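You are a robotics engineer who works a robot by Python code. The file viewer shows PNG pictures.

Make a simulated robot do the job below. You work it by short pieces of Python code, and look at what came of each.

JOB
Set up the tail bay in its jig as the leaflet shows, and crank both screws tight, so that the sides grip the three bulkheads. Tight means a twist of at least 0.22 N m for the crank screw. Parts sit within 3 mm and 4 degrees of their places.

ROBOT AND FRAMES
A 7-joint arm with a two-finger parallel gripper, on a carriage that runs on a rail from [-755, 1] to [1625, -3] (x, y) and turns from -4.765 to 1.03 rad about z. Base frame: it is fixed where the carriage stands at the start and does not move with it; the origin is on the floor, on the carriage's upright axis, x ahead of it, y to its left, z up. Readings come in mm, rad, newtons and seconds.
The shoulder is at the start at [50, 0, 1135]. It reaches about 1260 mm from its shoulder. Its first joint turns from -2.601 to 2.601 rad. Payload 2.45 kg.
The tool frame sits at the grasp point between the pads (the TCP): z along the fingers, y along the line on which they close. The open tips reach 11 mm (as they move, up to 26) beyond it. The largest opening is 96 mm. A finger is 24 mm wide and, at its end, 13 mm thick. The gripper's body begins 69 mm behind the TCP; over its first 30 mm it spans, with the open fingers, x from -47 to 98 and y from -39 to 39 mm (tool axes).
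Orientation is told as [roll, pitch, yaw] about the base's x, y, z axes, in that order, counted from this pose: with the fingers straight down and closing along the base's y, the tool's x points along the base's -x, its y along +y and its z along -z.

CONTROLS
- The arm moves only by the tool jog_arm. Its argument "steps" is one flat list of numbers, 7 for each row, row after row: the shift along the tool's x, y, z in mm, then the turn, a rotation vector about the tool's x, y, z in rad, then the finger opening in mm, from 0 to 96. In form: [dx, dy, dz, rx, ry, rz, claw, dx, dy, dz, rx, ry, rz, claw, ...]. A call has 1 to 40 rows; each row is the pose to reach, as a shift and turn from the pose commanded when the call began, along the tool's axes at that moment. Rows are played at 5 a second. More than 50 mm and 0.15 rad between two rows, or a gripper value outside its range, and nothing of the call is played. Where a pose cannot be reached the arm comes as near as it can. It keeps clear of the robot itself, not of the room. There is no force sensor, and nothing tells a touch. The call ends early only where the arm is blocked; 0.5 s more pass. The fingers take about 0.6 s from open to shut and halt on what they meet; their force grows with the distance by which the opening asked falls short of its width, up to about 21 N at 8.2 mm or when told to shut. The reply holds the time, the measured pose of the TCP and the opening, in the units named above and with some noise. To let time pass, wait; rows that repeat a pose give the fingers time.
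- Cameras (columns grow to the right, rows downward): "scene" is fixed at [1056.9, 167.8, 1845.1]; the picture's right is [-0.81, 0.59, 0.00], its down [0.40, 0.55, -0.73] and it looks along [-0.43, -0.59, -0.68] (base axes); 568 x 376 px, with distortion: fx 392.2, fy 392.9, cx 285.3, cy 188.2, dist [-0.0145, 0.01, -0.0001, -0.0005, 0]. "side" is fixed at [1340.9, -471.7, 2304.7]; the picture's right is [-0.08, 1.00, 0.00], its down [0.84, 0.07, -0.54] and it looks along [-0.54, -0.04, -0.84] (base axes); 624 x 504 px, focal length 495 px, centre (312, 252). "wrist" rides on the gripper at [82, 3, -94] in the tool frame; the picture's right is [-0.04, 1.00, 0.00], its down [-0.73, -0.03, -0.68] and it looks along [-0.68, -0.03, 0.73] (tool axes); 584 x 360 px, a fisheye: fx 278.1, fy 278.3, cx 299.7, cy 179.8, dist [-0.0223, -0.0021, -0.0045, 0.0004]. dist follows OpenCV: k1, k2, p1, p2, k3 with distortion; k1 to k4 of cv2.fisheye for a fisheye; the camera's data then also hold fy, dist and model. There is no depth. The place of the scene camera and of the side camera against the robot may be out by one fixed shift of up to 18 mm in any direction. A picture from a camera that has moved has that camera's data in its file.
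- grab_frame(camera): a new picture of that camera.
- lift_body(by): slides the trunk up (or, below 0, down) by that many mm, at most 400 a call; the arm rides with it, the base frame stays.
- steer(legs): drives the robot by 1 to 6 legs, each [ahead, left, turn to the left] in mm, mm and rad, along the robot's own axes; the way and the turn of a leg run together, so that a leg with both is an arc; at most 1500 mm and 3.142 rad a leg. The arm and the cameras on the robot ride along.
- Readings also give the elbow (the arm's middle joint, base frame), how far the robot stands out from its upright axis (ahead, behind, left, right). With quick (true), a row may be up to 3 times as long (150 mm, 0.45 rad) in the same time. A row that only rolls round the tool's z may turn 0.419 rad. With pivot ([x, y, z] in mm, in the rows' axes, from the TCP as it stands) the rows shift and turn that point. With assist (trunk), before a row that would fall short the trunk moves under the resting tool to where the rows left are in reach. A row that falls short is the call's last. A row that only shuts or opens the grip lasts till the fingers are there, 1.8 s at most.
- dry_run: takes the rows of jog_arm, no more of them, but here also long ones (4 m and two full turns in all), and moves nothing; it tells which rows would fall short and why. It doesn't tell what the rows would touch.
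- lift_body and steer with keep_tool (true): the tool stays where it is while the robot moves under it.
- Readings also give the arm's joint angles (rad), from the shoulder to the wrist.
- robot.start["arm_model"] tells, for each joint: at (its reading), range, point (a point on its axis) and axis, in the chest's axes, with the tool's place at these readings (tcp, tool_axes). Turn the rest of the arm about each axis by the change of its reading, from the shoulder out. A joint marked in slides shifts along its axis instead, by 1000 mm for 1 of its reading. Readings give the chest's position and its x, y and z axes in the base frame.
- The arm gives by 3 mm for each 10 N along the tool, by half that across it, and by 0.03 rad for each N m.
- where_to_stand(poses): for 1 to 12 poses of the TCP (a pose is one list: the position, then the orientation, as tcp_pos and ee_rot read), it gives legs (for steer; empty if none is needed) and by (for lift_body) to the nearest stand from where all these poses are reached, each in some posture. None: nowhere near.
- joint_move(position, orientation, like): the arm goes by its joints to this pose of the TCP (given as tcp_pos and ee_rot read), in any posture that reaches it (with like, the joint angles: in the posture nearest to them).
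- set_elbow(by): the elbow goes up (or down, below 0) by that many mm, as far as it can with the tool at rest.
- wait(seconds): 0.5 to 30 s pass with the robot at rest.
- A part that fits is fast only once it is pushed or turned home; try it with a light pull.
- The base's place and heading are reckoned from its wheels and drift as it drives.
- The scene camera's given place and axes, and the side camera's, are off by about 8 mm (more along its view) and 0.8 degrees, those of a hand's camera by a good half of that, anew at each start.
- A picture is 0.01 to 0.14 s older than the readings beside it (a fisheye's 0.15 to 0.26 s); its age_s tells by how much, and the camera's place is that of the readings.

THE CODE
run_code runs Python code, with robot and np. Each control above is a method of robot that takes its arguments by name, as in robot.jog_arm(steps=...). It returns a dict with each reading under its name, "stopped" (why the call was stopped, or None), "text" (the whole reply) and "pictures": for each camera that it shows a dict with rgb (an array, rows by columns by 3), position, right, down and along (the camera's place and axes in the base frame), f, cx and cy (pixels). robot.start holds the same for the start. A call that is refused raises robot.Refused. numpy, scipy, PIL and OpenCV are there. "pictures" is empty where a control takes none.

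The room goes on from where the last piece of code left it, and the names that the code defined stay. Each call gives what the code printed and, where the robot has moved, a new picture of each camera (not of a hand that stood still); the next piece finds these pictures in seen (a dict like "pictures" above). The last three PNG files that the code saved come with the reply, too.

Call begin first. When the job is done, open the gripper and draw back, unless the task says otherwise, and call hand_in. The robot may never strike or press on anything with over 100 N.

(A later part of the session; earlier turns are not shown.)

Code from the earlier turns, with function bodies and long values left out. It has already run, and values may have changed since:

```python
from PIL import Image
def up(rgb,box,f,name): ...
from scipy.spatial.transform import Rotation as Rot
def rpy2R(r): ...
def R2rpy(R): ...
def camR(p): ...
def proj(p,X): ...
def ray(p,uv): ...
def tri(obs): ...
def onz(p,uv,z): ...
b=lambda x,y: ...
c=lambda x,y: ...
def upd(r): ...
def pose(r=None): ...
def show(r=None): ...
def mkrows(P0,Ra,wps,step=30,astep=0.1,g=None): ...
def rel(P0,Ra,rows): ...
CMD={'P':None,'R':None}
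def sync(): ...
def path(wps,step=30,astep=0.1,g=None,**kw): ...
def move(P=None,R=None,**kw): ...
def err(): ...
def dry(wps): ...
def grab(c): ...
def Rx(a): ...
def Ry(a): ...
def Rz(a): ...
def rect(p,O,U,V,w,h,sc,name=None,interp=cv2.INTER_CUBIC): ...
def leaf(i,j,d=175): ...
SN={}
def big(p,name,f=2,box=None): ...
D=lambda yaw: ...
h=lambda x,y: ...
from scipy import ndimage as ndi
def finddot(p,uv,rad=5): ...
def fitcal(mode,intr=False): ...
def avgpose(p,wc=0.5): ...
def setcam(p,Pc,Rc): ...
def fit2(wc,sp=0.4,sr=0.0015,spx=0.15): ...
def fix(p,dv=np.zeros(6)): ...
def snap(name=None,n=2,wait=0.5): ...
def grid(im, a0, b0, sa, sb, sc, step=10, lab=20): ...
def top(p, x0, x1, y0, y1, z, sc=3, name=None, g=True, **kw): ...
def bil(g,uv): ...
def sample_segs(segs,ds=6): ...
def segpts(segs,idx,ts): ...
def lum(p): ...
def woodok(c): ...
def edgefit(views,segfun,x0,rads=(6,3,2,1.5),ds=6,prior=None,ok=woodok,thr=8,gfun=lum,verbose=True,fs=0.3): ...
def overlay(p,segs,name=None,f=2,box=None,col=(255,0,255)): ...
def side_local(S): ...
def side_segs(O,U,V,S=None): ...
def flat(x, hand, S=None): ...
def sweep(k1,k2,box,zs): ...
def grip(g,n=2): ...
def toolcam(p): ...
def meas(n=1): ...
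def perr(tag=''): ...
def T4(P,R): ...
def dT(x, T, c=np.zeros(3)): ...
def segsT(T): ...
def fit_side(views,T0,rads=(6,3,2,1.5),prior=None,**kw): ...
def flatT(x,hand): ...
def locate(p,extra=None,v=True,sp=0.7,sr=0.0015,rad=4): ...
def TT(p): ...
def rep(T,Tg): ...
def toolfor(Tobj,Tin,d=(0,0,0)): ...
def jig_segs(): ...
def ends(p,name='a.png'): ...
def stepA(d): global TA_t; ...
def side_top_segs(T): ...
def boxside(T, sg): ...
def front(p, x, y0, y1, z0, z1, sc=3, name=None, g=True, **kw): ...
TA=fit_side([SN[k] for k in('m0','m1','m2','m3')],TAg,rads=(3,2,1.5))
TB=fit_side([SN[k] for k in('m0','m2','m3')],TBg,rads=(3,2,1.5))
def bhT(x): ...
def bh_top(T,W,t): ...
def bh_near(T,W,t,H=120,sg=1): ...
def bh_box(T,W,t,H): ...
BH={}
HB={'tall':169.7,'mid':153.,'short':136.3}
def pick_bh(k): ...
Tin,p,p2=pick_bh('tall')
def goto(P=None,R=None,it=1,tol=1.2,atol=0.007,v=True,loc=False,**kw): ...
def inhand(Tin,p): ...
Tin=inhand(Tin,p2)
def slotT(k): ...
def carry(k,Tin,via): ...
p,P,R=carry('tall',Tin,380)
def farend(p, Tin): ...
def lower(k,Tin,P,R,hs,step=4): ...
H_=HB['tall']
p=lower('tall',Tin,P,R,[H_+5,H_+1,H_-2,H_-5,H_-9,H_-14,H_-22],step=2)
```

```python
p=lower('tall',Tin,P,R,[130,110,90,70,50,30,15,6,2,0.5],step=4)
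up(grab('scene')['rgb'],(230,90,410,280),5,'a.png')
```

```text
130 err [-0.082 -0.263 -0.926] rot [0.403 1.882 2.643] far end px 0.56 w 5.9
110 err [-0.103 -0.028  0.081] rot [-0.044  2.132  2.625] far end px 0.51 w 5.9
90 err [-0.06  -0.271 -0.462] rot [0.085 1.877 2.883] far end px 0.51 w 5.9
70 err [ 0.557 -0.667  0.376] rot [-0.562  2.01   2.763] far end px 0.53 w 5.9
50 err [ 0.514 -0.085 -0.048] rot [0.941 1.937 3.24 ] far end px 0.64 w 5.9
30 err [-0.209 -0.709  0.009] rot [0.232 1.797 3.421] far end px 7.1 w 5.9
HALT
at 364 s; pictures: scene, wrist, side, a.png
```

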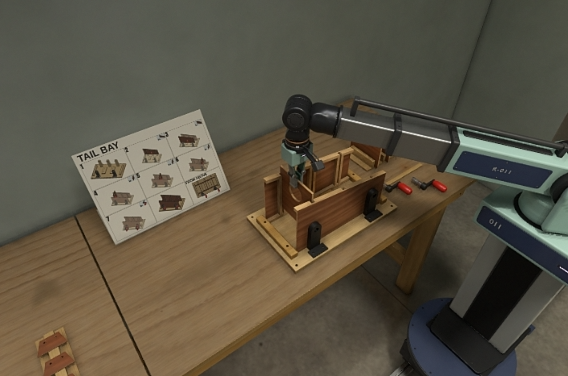

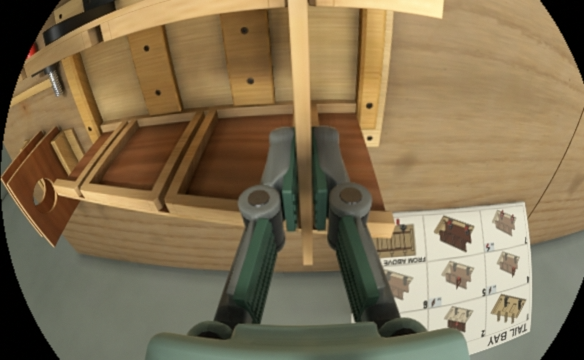

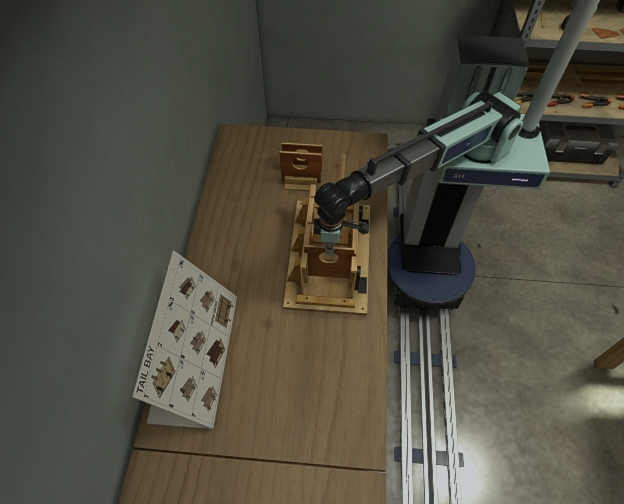

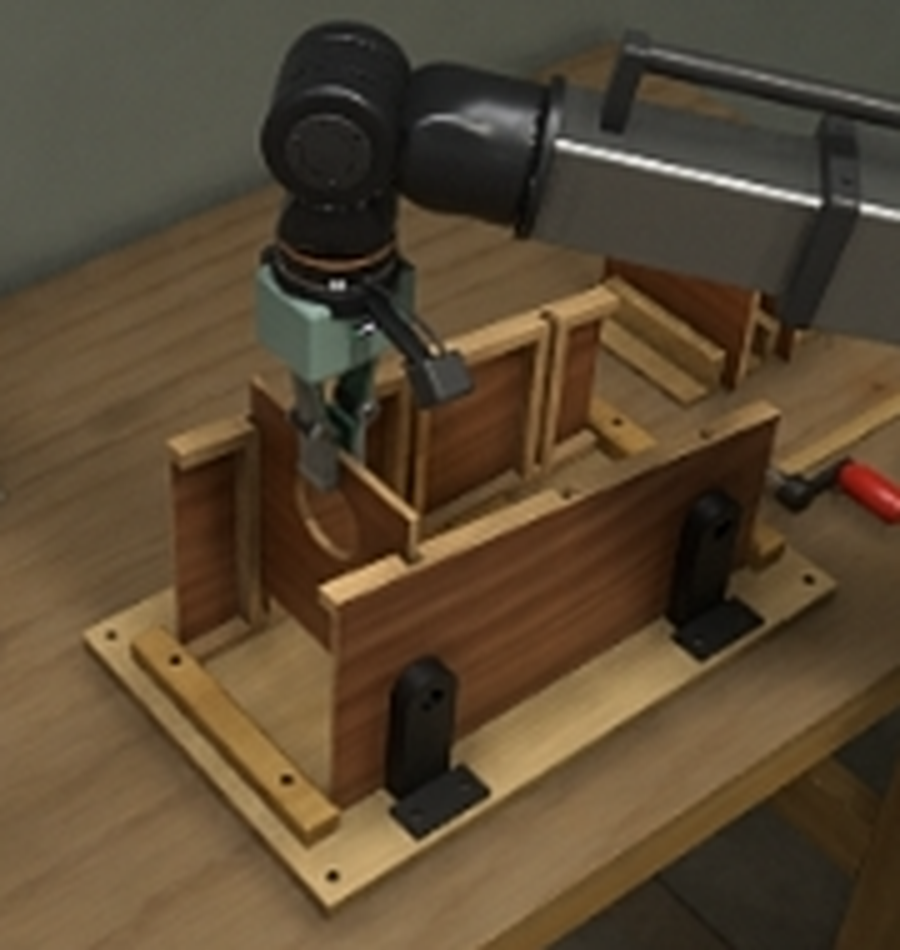

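```python
def lower(k,Tin,P,R,hs,step=4):
    for dz in hs:
        move(P+[0,0,dz],R,step=step); p=locate(snap(n=1),v=False); T=TT(p)@Tin; f=farend(p,Tin)
        e=p['Pt']-CMD['P']
        print(dz,'err',e,'rot',Rot.from_matrix(T[:3,:3]).as_rotvec()*1000,'far end px',round(f,2),'w',p['w'])
        if e[2]>1.8: print('HALT'); break
    return p
p=lower('tall',Tin,P,R,[15,6,2,0.5,-0.7],step=3)
grip(14,2); grip(28,2); move(CMD['P']+[0,0,50],step=10); p=locate(snap('h1'))
x=edgefit([p],lambda y:bh_top(bhT([*y[:4],0]),150.3,6.2),[544.8,-488.7,1061,0],rads=(3,2,1.5),ds=4,ok=None,prior=[3,3,3,.02])
overlay(p,boxside(TA,-1)+boxside(TB,1)+bh_box(slotT('tall'),150,6,HB['tall']),'b.png')
up(grab('scene')['rgb'],(230,90,410,280),5,'a.png')
```

```text
15 err [ 0.031 -0.94  -0.267] rot [0.69  2.11  3.361] far end px 0.62 w 5.9
6 err [ 0.002 -1.175 -0.543] rot [1.362 1.781 3.626] far end px 0.5 w 5.9
2 err [-0.406 -0.35  -0.301] rot [-0.749  1.876  3.614] far end px 2.02 w 5.9
0.5 err [-0.235 -0.238 -0.328] rot [-1.048  2.196  3.363] far end px 4.05 w 5.9
-0.7 err [-0.382 -0.299  0.442] rot [-0.794  1.532  3.313] far end px 4.82 w 5.9
dots ['b1f', 'b1n', 'b2f', 'b2n', 'r1f', 'r2f', 'cNR', 'cFL'] corr [-0.046 -0.103 -0.192] [ 0.367 -0.64  -1.294] res 0.16
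fit [ 544.728 -491.9   1057.393   -0.003] n [78] med 0.17
at 374 s; pictures: scene, wrist, side, b.png, a.png
```

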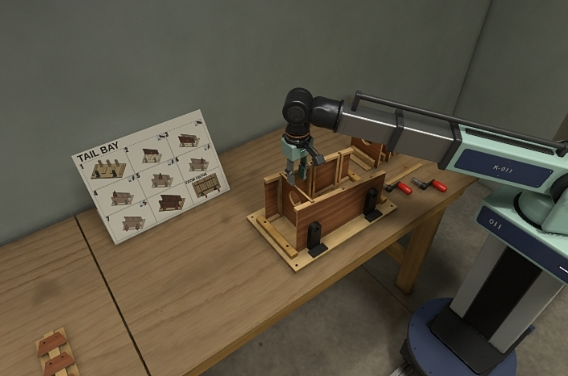

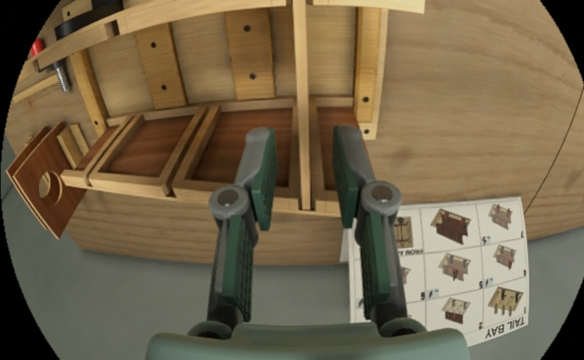

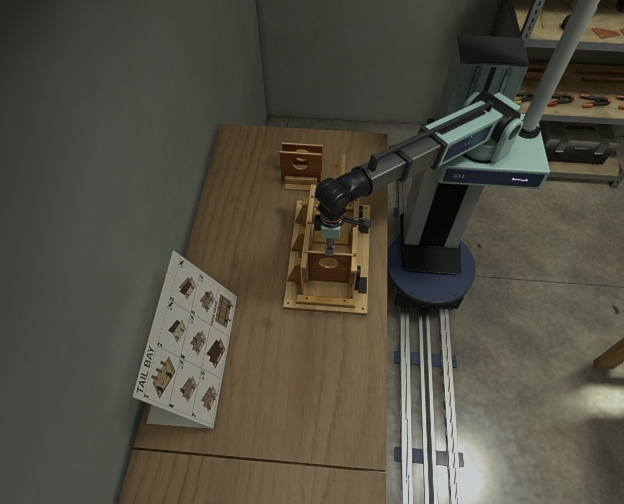

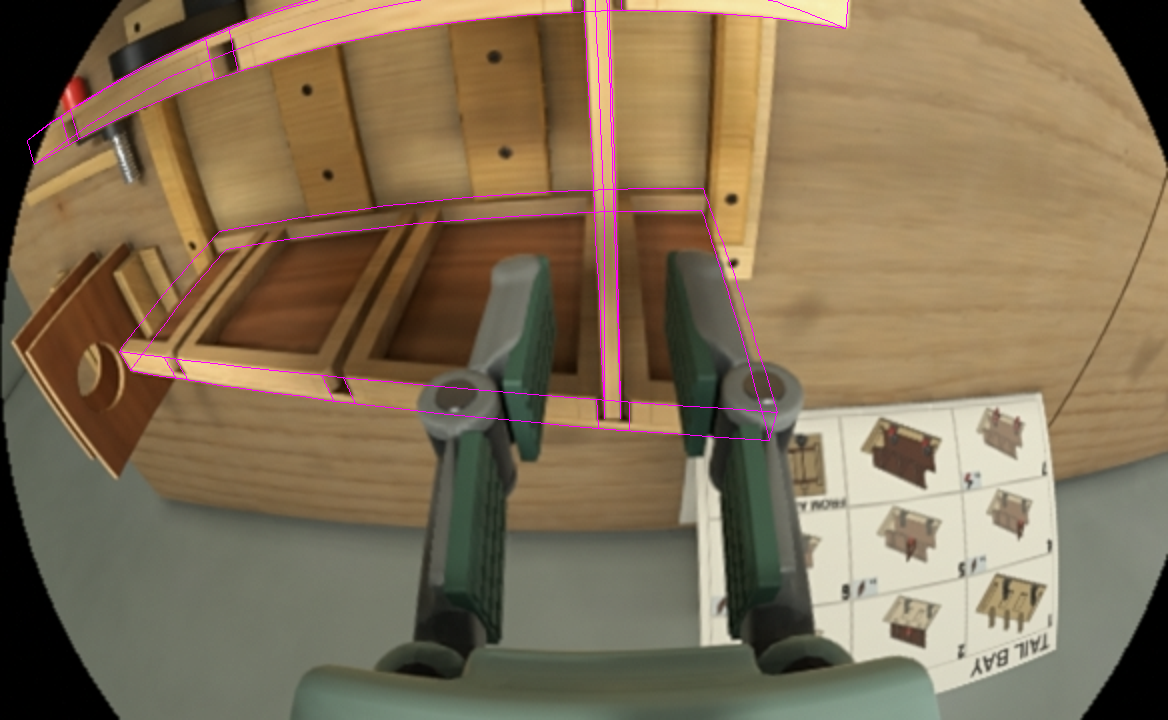

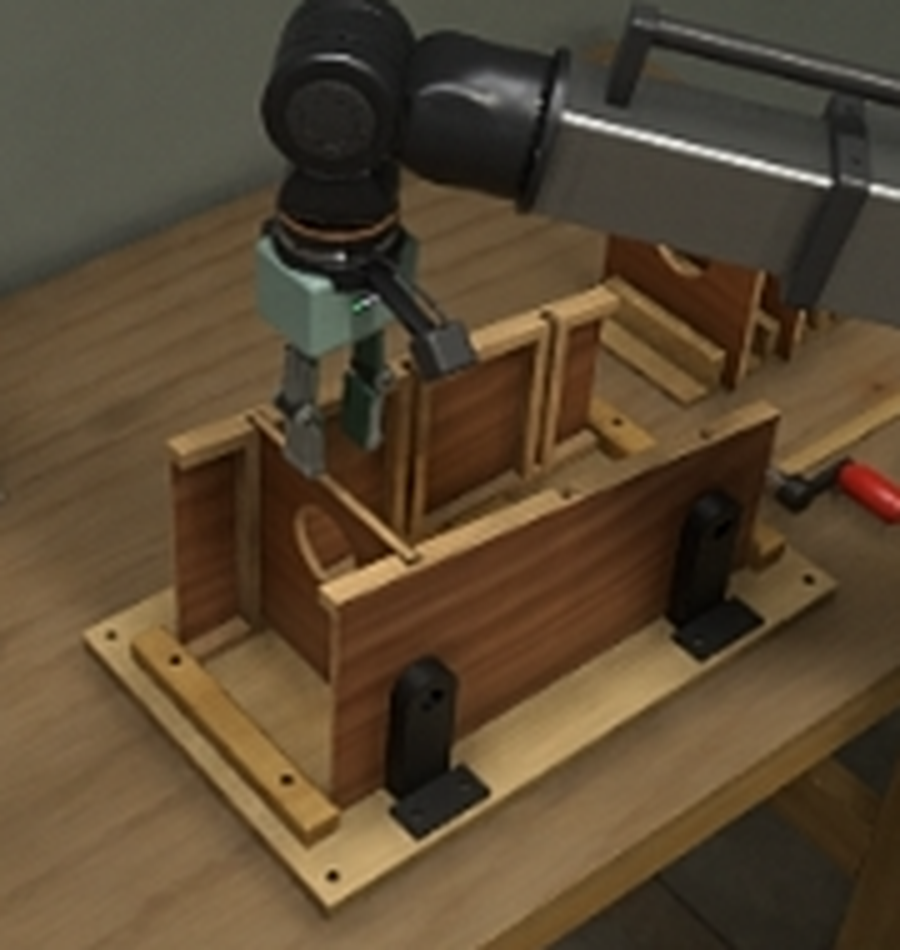

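```python
def pick_bh(k):
    x=BH[k]; G=np.array([x[0],x[1],x[2]+3.]); R=D(-np.pi/2)
    p=goto(G+[0,0,45],R,atol=0.005,loc=True,tol=0.6)
    xx=edgefit([p],lambda y:bh_top(bhT([y[0],x[1],x[2],y[1],0]),150.3,6.3),[x[0],0],rads=(3,2,1.5),ds=4,ok=None)
    G[0]=xx[0]
    p=goto(G,R,step=8,loc=True,tol=0.8,atol=0.006)
    grip(12,2); grip(0,5); p=locate(perr('closed')); print('w',p['w'])
    Tin=np.linalg.inv(TT(p))@bhT([G[0],x[1],x[2],0,0]); print(Tin)
    move(CMD['P']+[0,0,45],step=6); p2=perr('lift'); print('w',p2['w'])
    Tin=inhand(Tin,p2); print('far end',farend(p,Tin),farend(p2,Tin))
    return Tin,p,p2
move([520,-520,1130],step=20); move([105,-620,1130],D(-np.pi/2))
Tin,p,p2=pick_bh('mid')
if 4<p2['w']<8:
    p,P,R=carry('mid',Tin,280)
    overlay(p,boxside(TA,-1)+boxside(TB,1)+bh_box(TT(p)@Tin,150,6,HB['mid']),'b.png')
up(grab('scene')['rgb'],(230,90,410,280),5,'a.png')
```

```text
goto [ 104.686 -620.142 1069.783] err [-0.016 -0.093 -0.23 ] [-4.508 -0.419  1.395] it 1
fit [104.988   0.002] n [72] med 0.29
goto [ 104.988 -620.142 1024.783] err [-0.068 -0.236 -0.526] [-3.351 -0.752  0.132] it 1
closed [-0.699  0.464 -0.951] [-3.095 -0.073  0.228] [1.527, 1.627, 0.08, 0.08, 0.0, -1.621, 0.047]
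dots ['r1f', 'cFR'] corr [ 0.449 -0.526  0.76 ] [-0.544 -0.682 -0.083] res 0.1
w 5.9
[[-0.     1.    -0.004  0.072]
 [ 1.     0.     0.001  0.248]
 [ 0.001 -0.004 -1.     2.809]
 [ 0.     0.     0.     1.   ]]
lift [-0.423 -0.029 -0.42 ] [-3.675 -0.446  1.58 ] [1.527, 1.698, 0.082, 0.082, 0.0, -1.693, 0.045]
w 5.9
fit [ 0.068 -0.002  6.003] n [91] med 0.2
far end 5.40597500325913 0.7670538570357621
goto [ 424.732 -488.761 1212.009] err [-0.585 -0.346 -0.192] [-1.16   0.255  1.47 ] it 0
dots ['b1f', 'b1n', 'b2f', 'b2n', 'r1n'] corr [-0.044 -0.012 -0.1  ] [-0.059 -0.052 -0.332] res 0.12
  off [ -0.629  -0.361 164.708] rot [-1.219  0.203  1.138]
bottom [ 424.144 -489.254 1055.907]
at 398 s; pictures: scene, wrist, side, b.png, a.png
```

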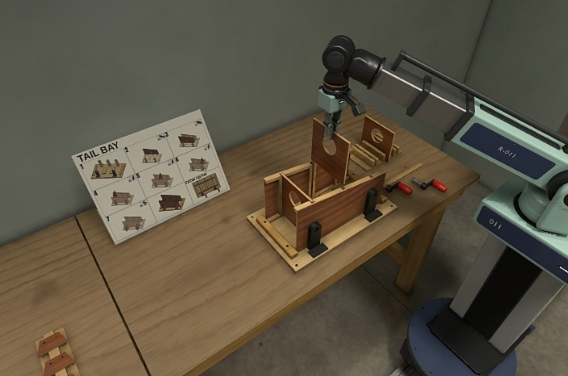

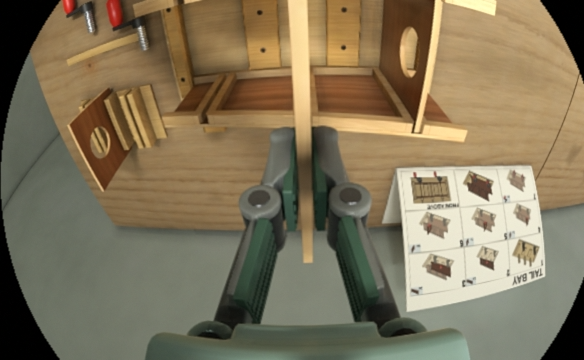

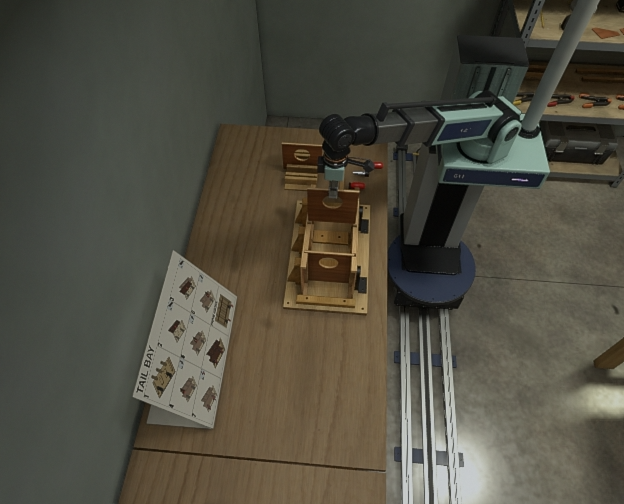

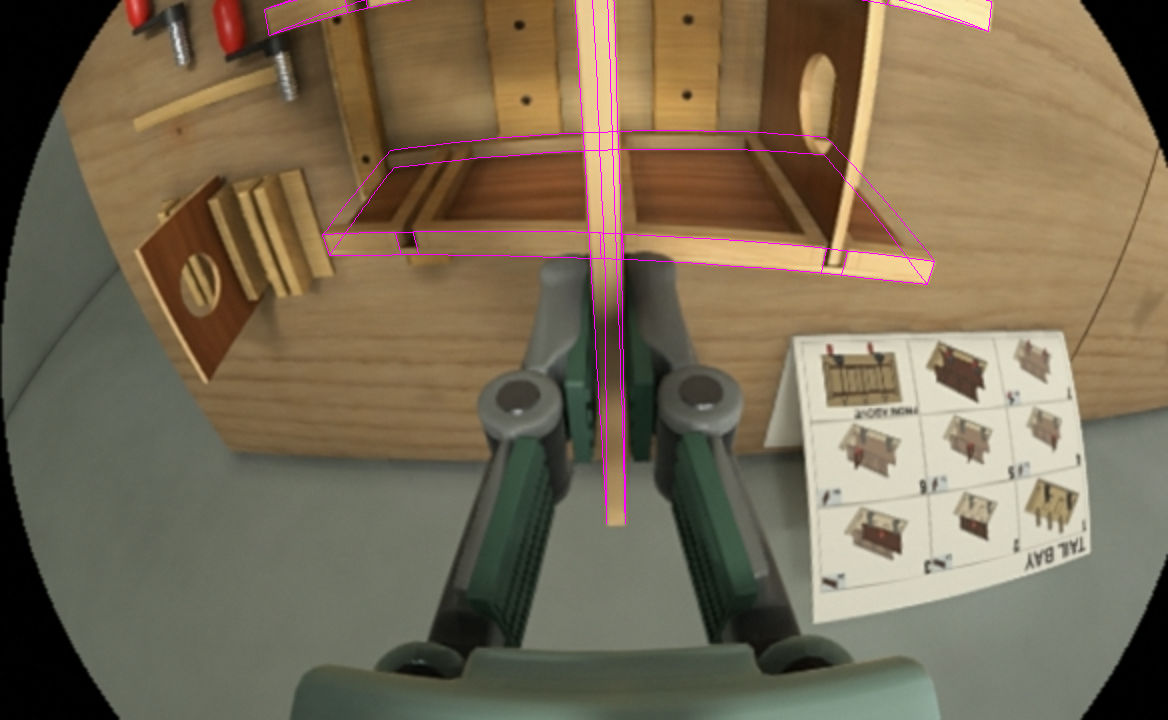

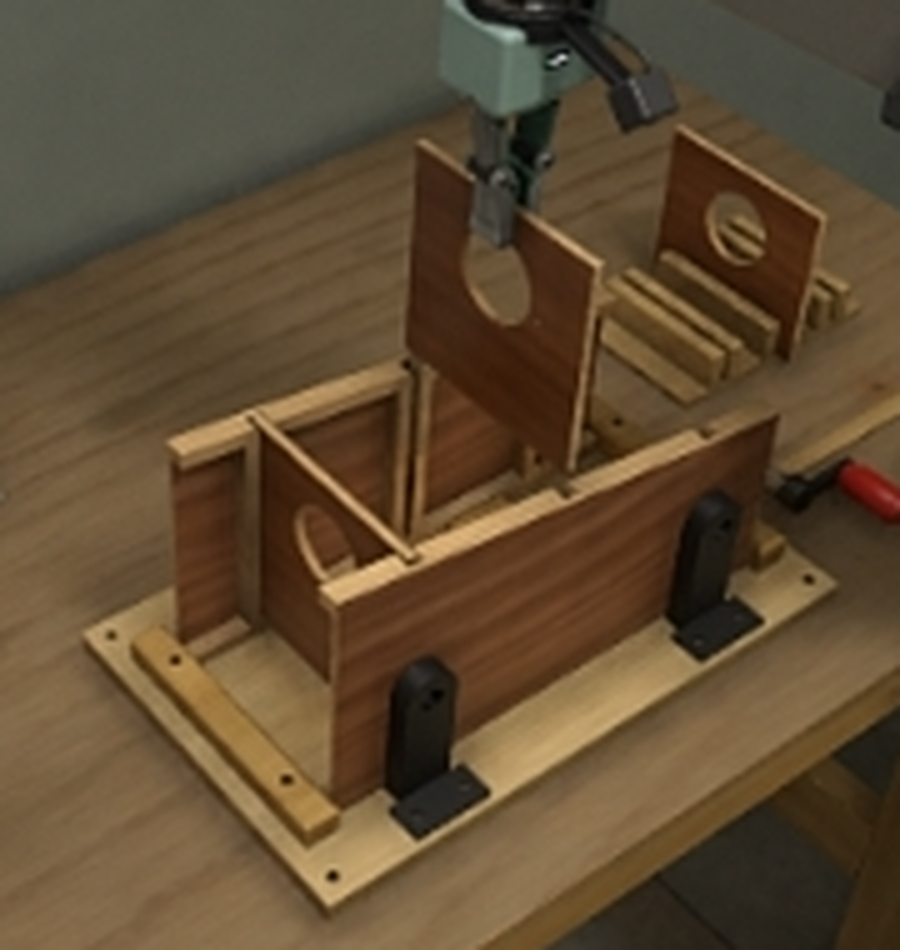

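```python
H_=HB['mid']; P=P+[0.6,0.5,0]
p=lower('mid',Tin,P,R,[H_+4,H_,H_-3,H_-7,H_-13,H_-22],step=2)
if p['Pt'][2]-CMD['P'][2]<1.5:
    p=lower('mid',Tin,P,R,[110,90,70,50,30,15,6,2,0.3],step=4)
up(grab('scene')['rgb'],(230,90,410,280),5,'a.png')
```

```text
157.0 err [0.085 0.736 0.058] rot [-1.242 -0.178  0.836] far end px 0.85 w 5.9
153.0 err [-0.857 -0.587  0.348] rot [-0.625 -0.637  1.7  ] far end px 0.84 w 5.9
150.0 err [-0.233  0.487 -0.4  ] rot [-2.059 -0.03   1.585] far end px 0.82 w 5.9
146.0 err [-0.021  0.327 -0.181] rot [-1.562  0.598  1.103] far end px 0.84 w 5.9
140.0 err [-0.01  -0.066  0.031] rot [-0.67   0.046  1.003] far end px 0.86 w 5.9
131.0 err [-0.534 -0.042  0.302] rot [-0.415 -0.852  1.259] far end px 0.89 w 5.9
110 err [-0.213  0.018  0.342] rot [-0.749 -0.605  1.396] far end px 0.84 w 5.9
90 err [-1.228 -0.097  0.238] rot [-0.804 -1.557  1.725] far end px 0.91 w 5.9
70 err [-0.141 -0.724 -0.034] rot [-1.821  0.022  2.228] far end px 0.89 w 5.9
50 err [-0.079 -0.968 -0.423] rot [-1.089  0.162  1.851] far end px 5.85 w 5.9
30 err [ 0.048  0.174 -0.68 ] rot [-1.122  0.854  1.757] far end px 0.85 w 5.9
15 err [-0.368 -1.039 -0.439] rot [-0.713  0.895  1.961] far end px 0.69 w 5.9
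6 err [-0.748 -0.901 -0.581] rot [-1.387  0.152  2.196] far end px 0.76 w 5.9
2 err [-0.09  -0.007 -0.107] rot [-2.026  0.357  2.036] far end px 2.45 w 5.9
0.3 err [-0.11  -0.227  0.208] rot [-0.821  0.288  1.942] far end px 4.0 w 5.9
at 421 s; pictures: scene, wrist, side, a.png
```

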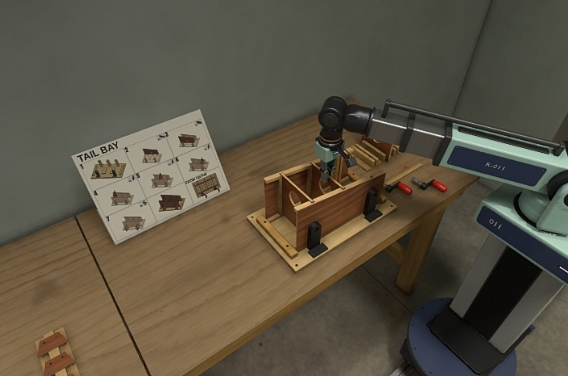

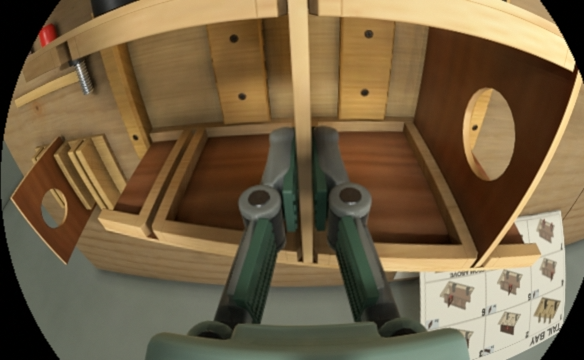

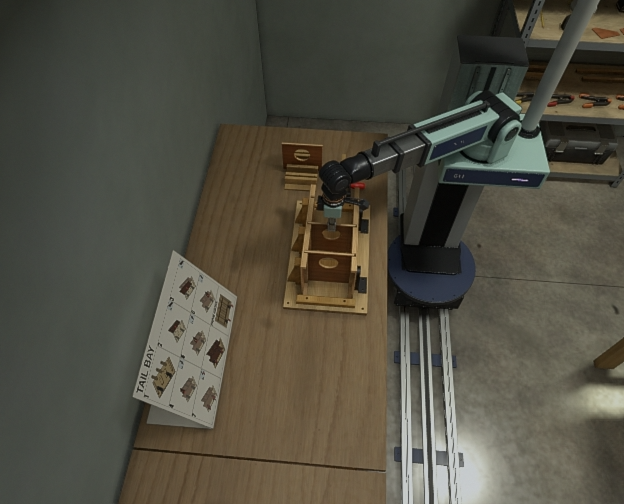

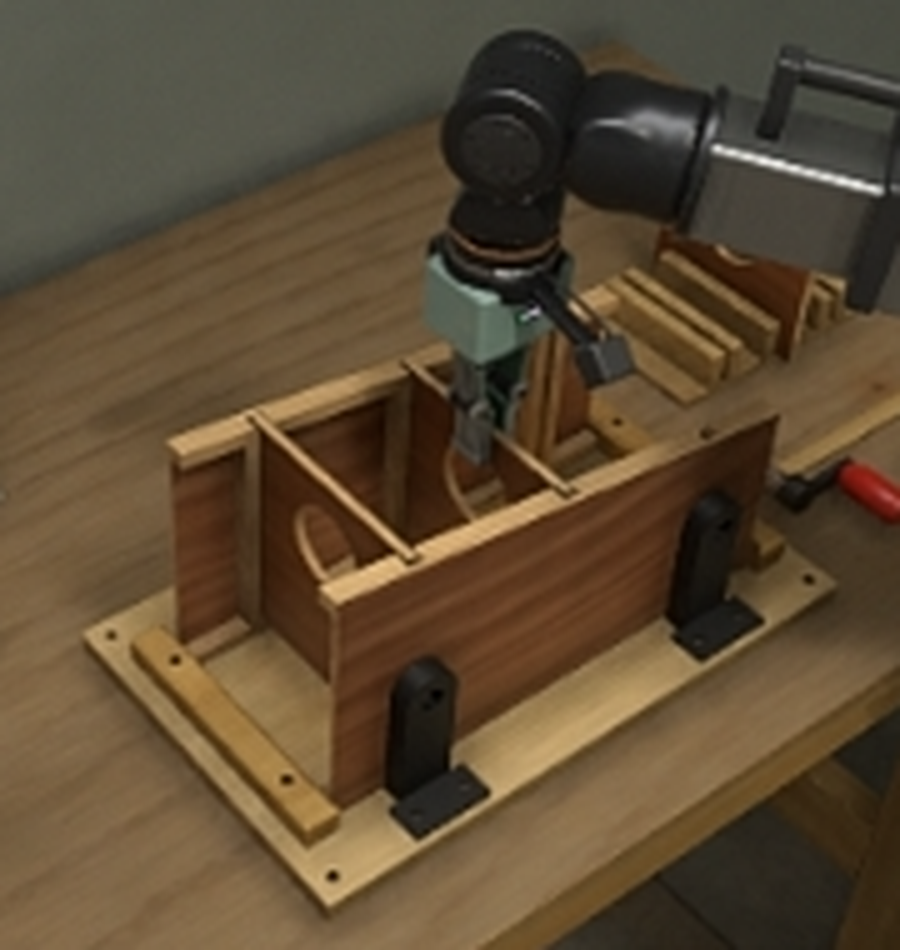

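```python
grip(14,2); grip(28,2); move(CMD['P']+[0,0,60],step=10)
move([400,-520,1120],step=20); move([45,-620,1110],D(-np.pi/2))
Tin,p,p2=pick_bh('short')
if 4<p2['w']<8:
    p,P,R=carry('short',Tin,200)
    overlay(p,boxside(TA,-1)+boxside(TB,1)+bh_box(TT(p)@Tin,150,6,HB['short']),'b.png')
up(grab('scene')['rgb'],(230,90,410,280),5,'a.png')
```

```text
goto [  44.924 -620.011 1053.209] err [-0.064 -0.218 -0.47 ] [-4.893 -1.179  1.311] it 1
fit [44.836 -0.002] n [70] med 0.31
goto [  44.836 -620.011 1008.209] err [-0.282 -0.213 -0.563] [-4.419 -0.911  1.199] it 0
closed [-0.514  0.589 -1.091] [ 3.106 -5.082  0.757] [1.627, 1.6, 0.08, 0.08, 0.005, -1.602, -0.052]
dots ['r1f', 'cFR'] corr [ 0.341 -0.696  0.441] [-0.228 -0.526 -0.63 ] res 0.02
w 5.9
[[-0.     1.     0.003  0.1  ]
 [ 1.     0.     0.006  0.16 ]
 [ 0.006  0.003 -1.     2.351]
 [ 0.     0.     0.     1.   ]]
lift [-0.532  0.408 -0.654] [ 2.338 -5.118  0.804] [1.625, 1.67, 0.082, 0.082, 0.005, -1.674, -0.052]
w 5.9
fit [ 0.119 -0.002  6.002] n [68] med 0.17
far end 0.04011877326610147 0.33374086838881567
goto [ 304.681 -488.807 1178.15 ] err [ 0.418 -0.245  0.835] [-0.266 -2.581  3.713] it 2
dots ['b1f', 'b1n', 'cFR'] corr [ 0.02  -0.028 -0.156] [-0.052  0.064  0.423] res 0.08
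  off [  0.444  -0.272 148.979] rot [-0.318 -2.517  4.136]
bottom [ 305.592 -489.011 1040.182]
at 448 s; pictures: scene, wrist, side, b.png, a.png
```

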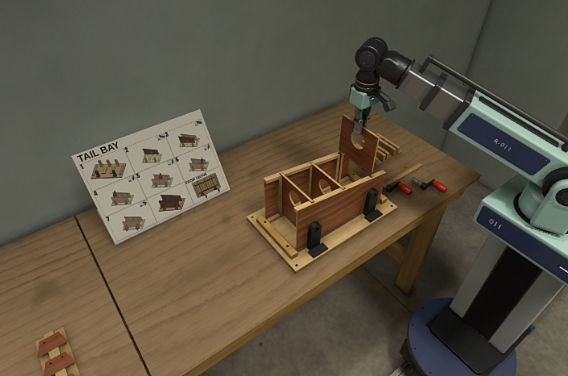

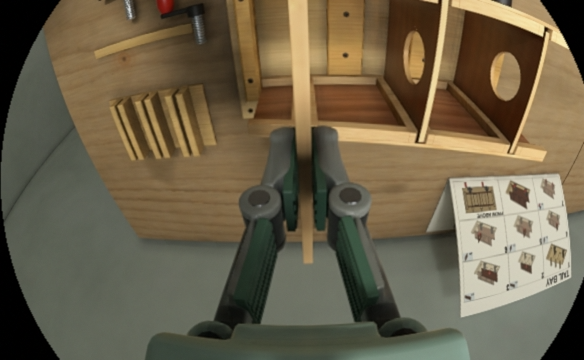

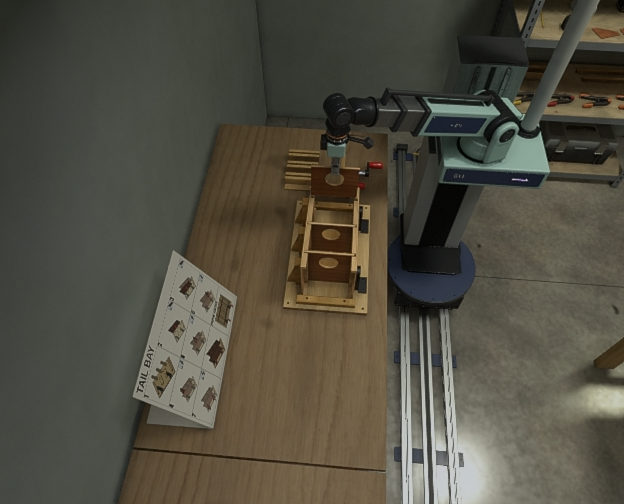

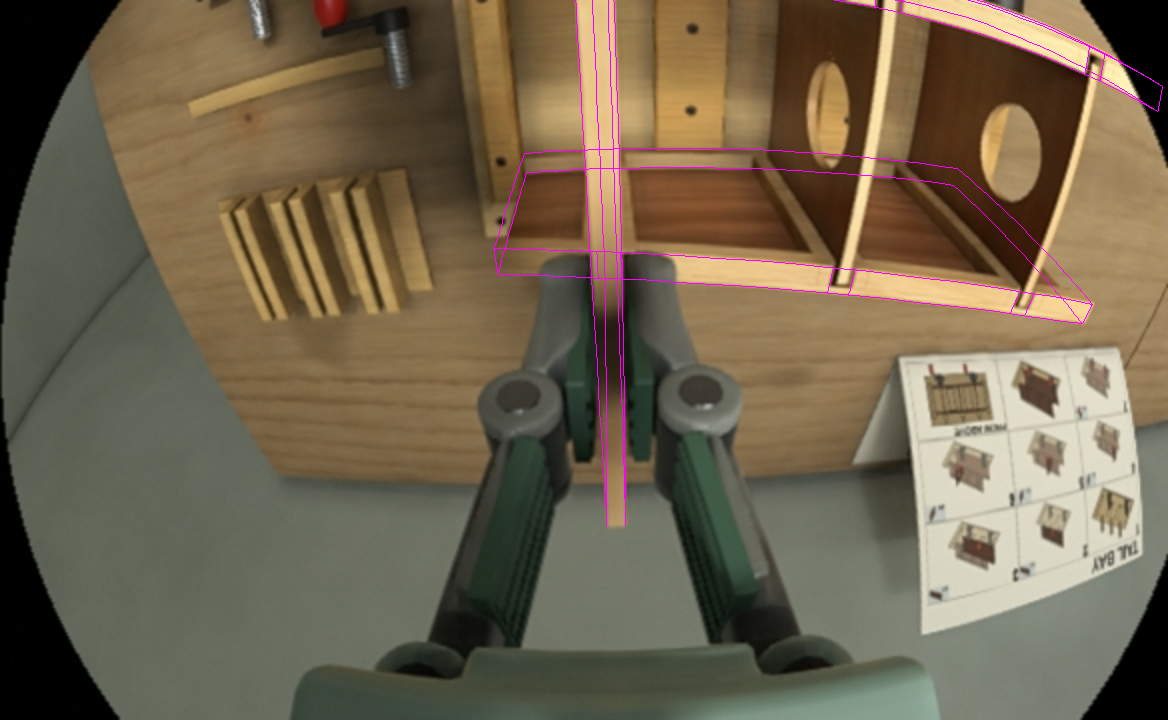

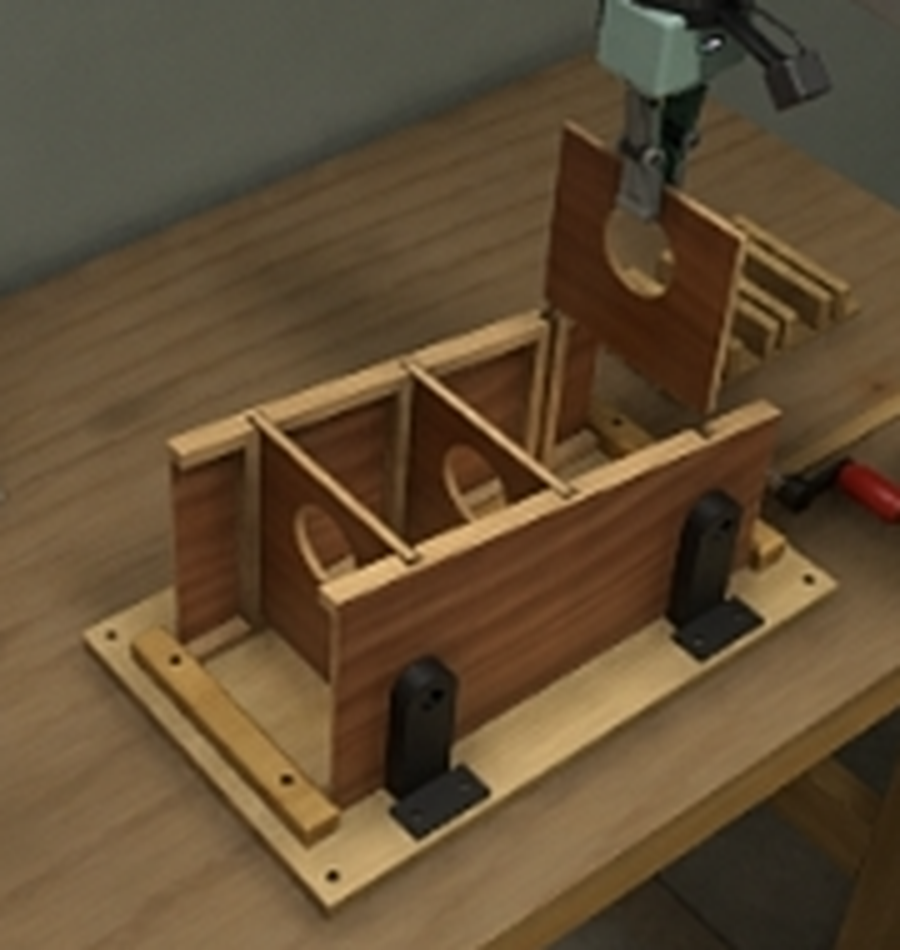

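```python
H_=HB['short']; P=P+[-0.4,0.2,0]
p=lower('short',Tin,P,R,[H_+4,H_,H_-3,H_-7,H_-13,H_-22],step=2)
if p['Pt'][2]-CMD['P'][2]<1.5:
    p=lower('short',Tin,P,R,[95,70,50,30,15,6,2,0.3],step=4)
up(grab('scene')['rgb'],(230,90,410,280),5,'a.png')
```

```text
140.3 err [ 0.871 -0.557  2.318] rot [ 0.137 -2.597  3.741] far end px 0.42 w 5.9
HALT
at 450 s; pictures: scene, wrist, side, a.png
```

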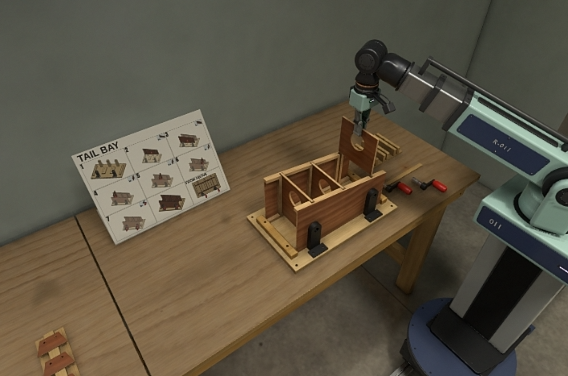

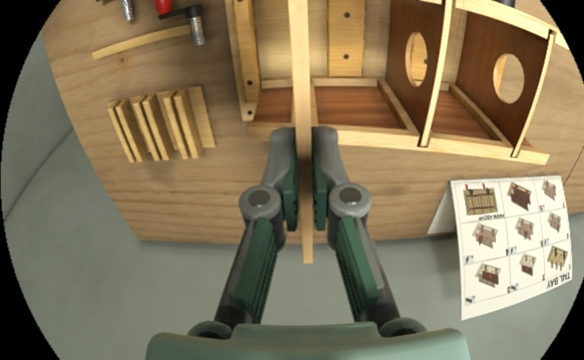

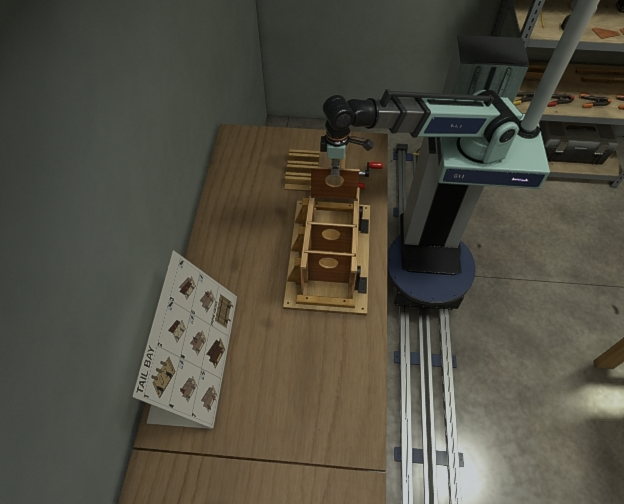

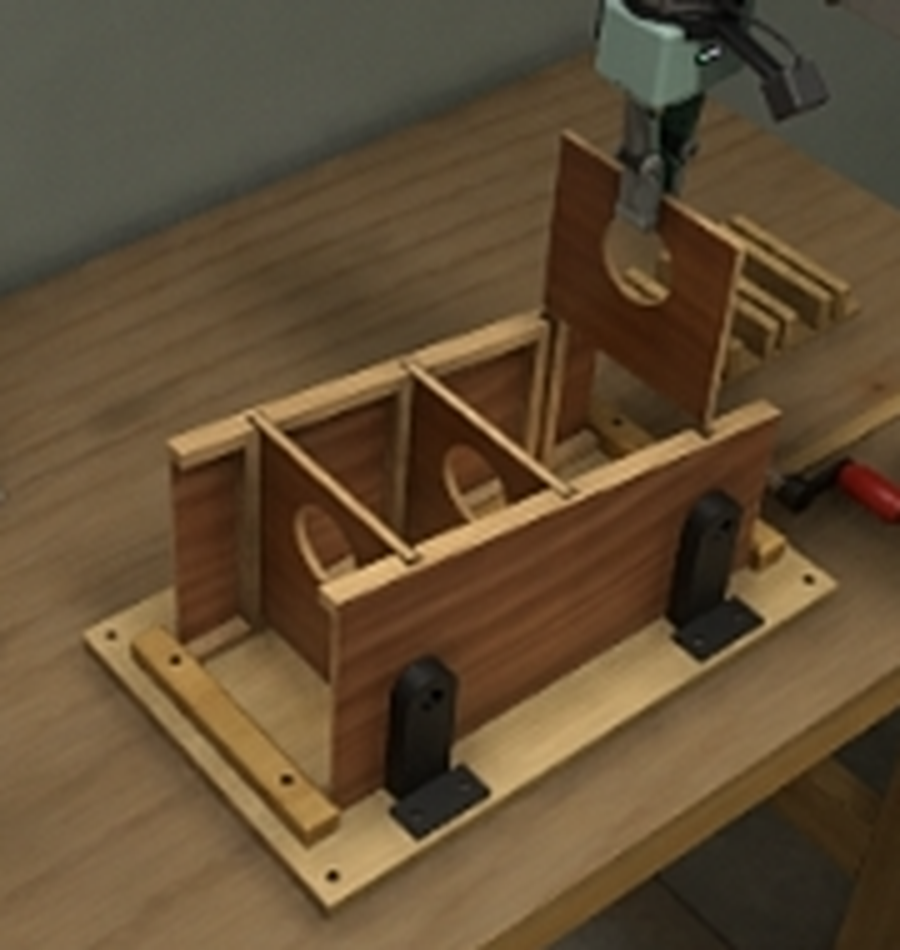

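```python
CMD['P']=CMD['P']+[0.6,-0.4,1.4]
p=lower('short',Tin,P,R,[H_+2,H_-1,H_-4,H_-8,H_-14,H_-22],step=2)
if p['Pt'][2]-CMD['P'][2]<1.5:
    p=lower('short',Tin,P,R,[95,70,50,30,15,6,2,0.3],step=4)
up(grab('scene')['rgb'],(230,90,410,280),5,'a.png')
```

```text
138.3 err [-0.179  0.005  1.218] rot [-0.693 -3.671  3.42 ] far end px 0.41 w 5.9
135.3 err [-0.077 -0.39   0.716] rot [ 0.458 -2.876  3.637] far end px 0.43 w 5.9
132.3 err [-0.692  0.45   1.224] rot [-0.587 -2.431  3.136] far end px 0.38 w 5.9
128.3 err [-0.081  0.987  0.262] rot [-1.252 -2.135  2.812] far end px 0.32 w 5.9
122.30000000000001 err [ 0.325  0.436 -0.332] rot [-1.191 -2.538  2.66 ] far end px 0.35 w 5.9
114.30000000000001 err [ 0.622  0.366 -0.171] rot [-1.382 -1.925  2.571] far end px 0.39 w 5.9
95 err [-0.184  0.499 -0.785] rot [-1.316 -2.558  3.081] far end px 0.47 w 5.9
70 err [-0.169  0.419 -0.871] rot [-1.291 -1.723  0.923] far end px 5.61 w 5.9
50 err [0.25  0.507 0.27 ] rot [-0.362 -2.284  3.187] far end px 11.13 w 5.9
30 err [ 0.087  0.373 -0.142] rot [-0.647 -2.22   3.046] far end px 0.1 w 5.9
15 err [-0.197  0.344 -0.114] rot [-0.585 -3.507  2.569] far end px 0.01 w 5.9
6 err [ 0.176  0.232 -0.32 ] rot [-2.006 -0.36   1.768] far end px -0.01 w 5.9
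2 err [ 0.319 -0.121 -0.842] rot [-1.188  0.82   2.02 ] far end px 2.19 w 5.9
0.3 err [ 0.282 -0.163 -0.539] rot [-1.343  0.813  2.194] far end px 3.73 w 5.9
at 471 s; pictures: scene, wrist, side, a.png
```

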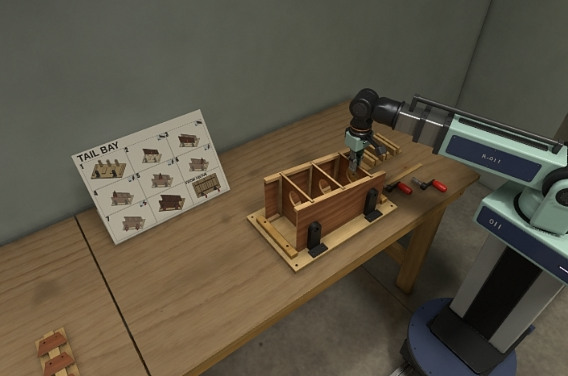

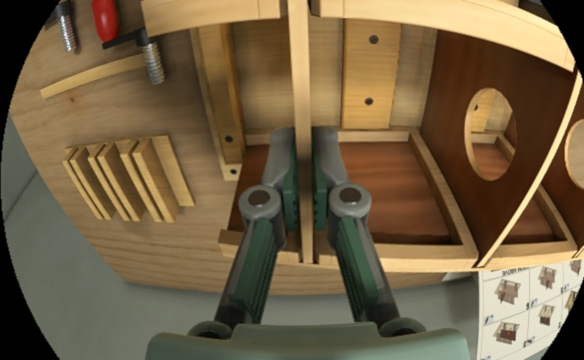

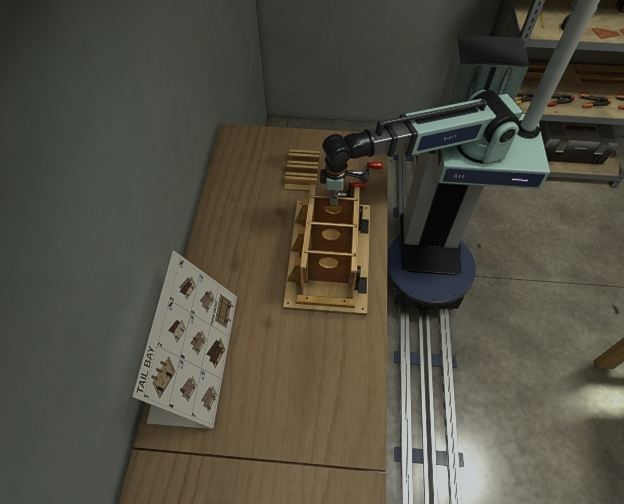

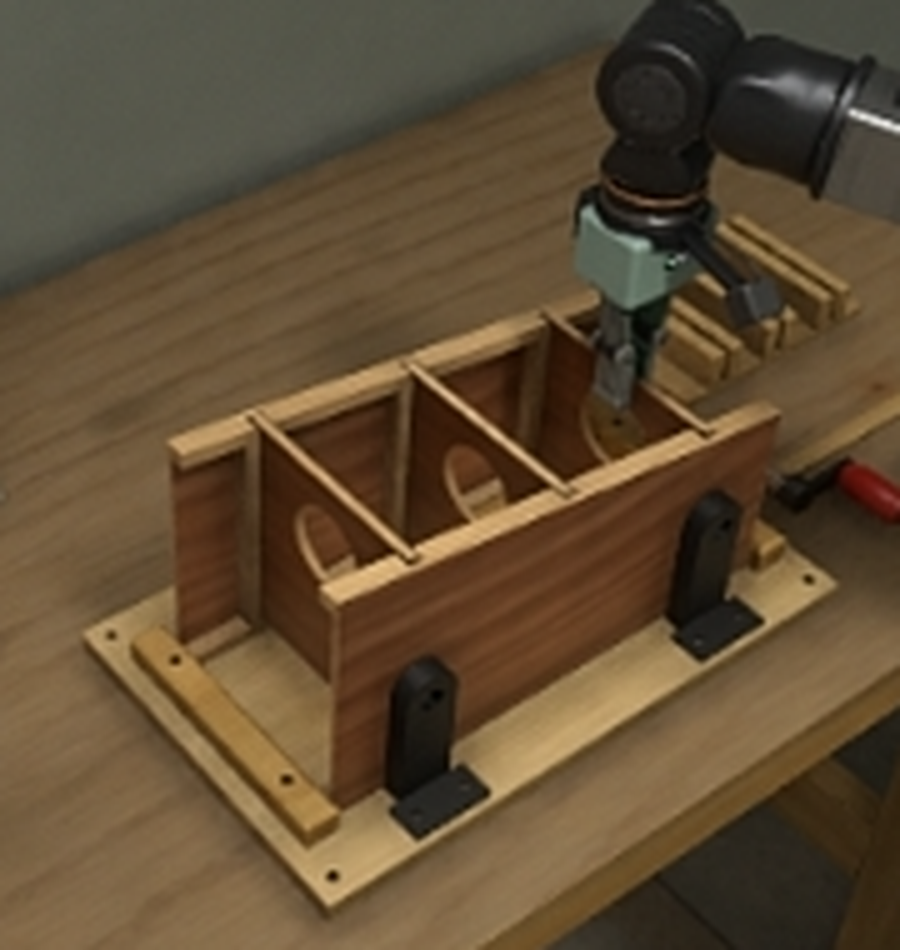

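```python
grip(14,2); grip(28,2); move(CMD['P']+[0,0,60],step=10); move([330,-500,1170],step=20); grip(96,2)
p=locate(snap('pre')); 
move([380,-520,1200],step=20)
r=upd(robot.steer(legs=[[-370,0,0]])); show(); sync()
move([100,-500,1150],D(-np.pi/2)); 
p=goto([230,-400,1130],D(-np.pi/2),it=0); SN['c0']=p; locate(p,sp=5,sr=0.005,rad=7)
p=goto([100,-330,1000],D(-np.pi/2),it=0); SN['c1']=p; show()
big(SN['c0'],'a.png'); big(SN['c1'],'b.png')
```

```text
dots ['b1f', 'b1n'] corr [-0.3   -0.003 -0.117] [0.011 0.398 0.126] res 0.04
t 481.3 tcp [7.9, -518.7, 1199.7] rot [0.002, 0.001, -1.569] w 96.1 q [1.045, 1.906, 0.089, 0.089, 0.002, -1.908, 0.529] base [-344.1, -1.9, 0.006] chest z 1205.9 stop None
goto [ 230. -400. 1130.] err [1.168 2.156 0.357] [ 2.793 -2.361  1.359] it 0
dots ['b1f', 'r1f', 'r1n', 'cNR', 'cNL', 'cFR'] corr [ 0.883 -0.493 -0.206] [-1.959  0.502  0.608] res 0.16
goto [ 100. -330. 1000.] err [1.995 0.625 1.359] [ 2.536 -3.271  3.773] it 0
t 487.2 tcp [101.7, -329.7, 1001.3] rot [0.003, 0.002, -1.567] w 96.1 q [0.7, 1.593, 0.028, 0.028, 0.002, -1.593, 0.874] base [-344.6, -1.9, 0.006] chest z 1205.9 stop None
at 487 s; pictures: scene, wrist, side, a.png, b.png
```

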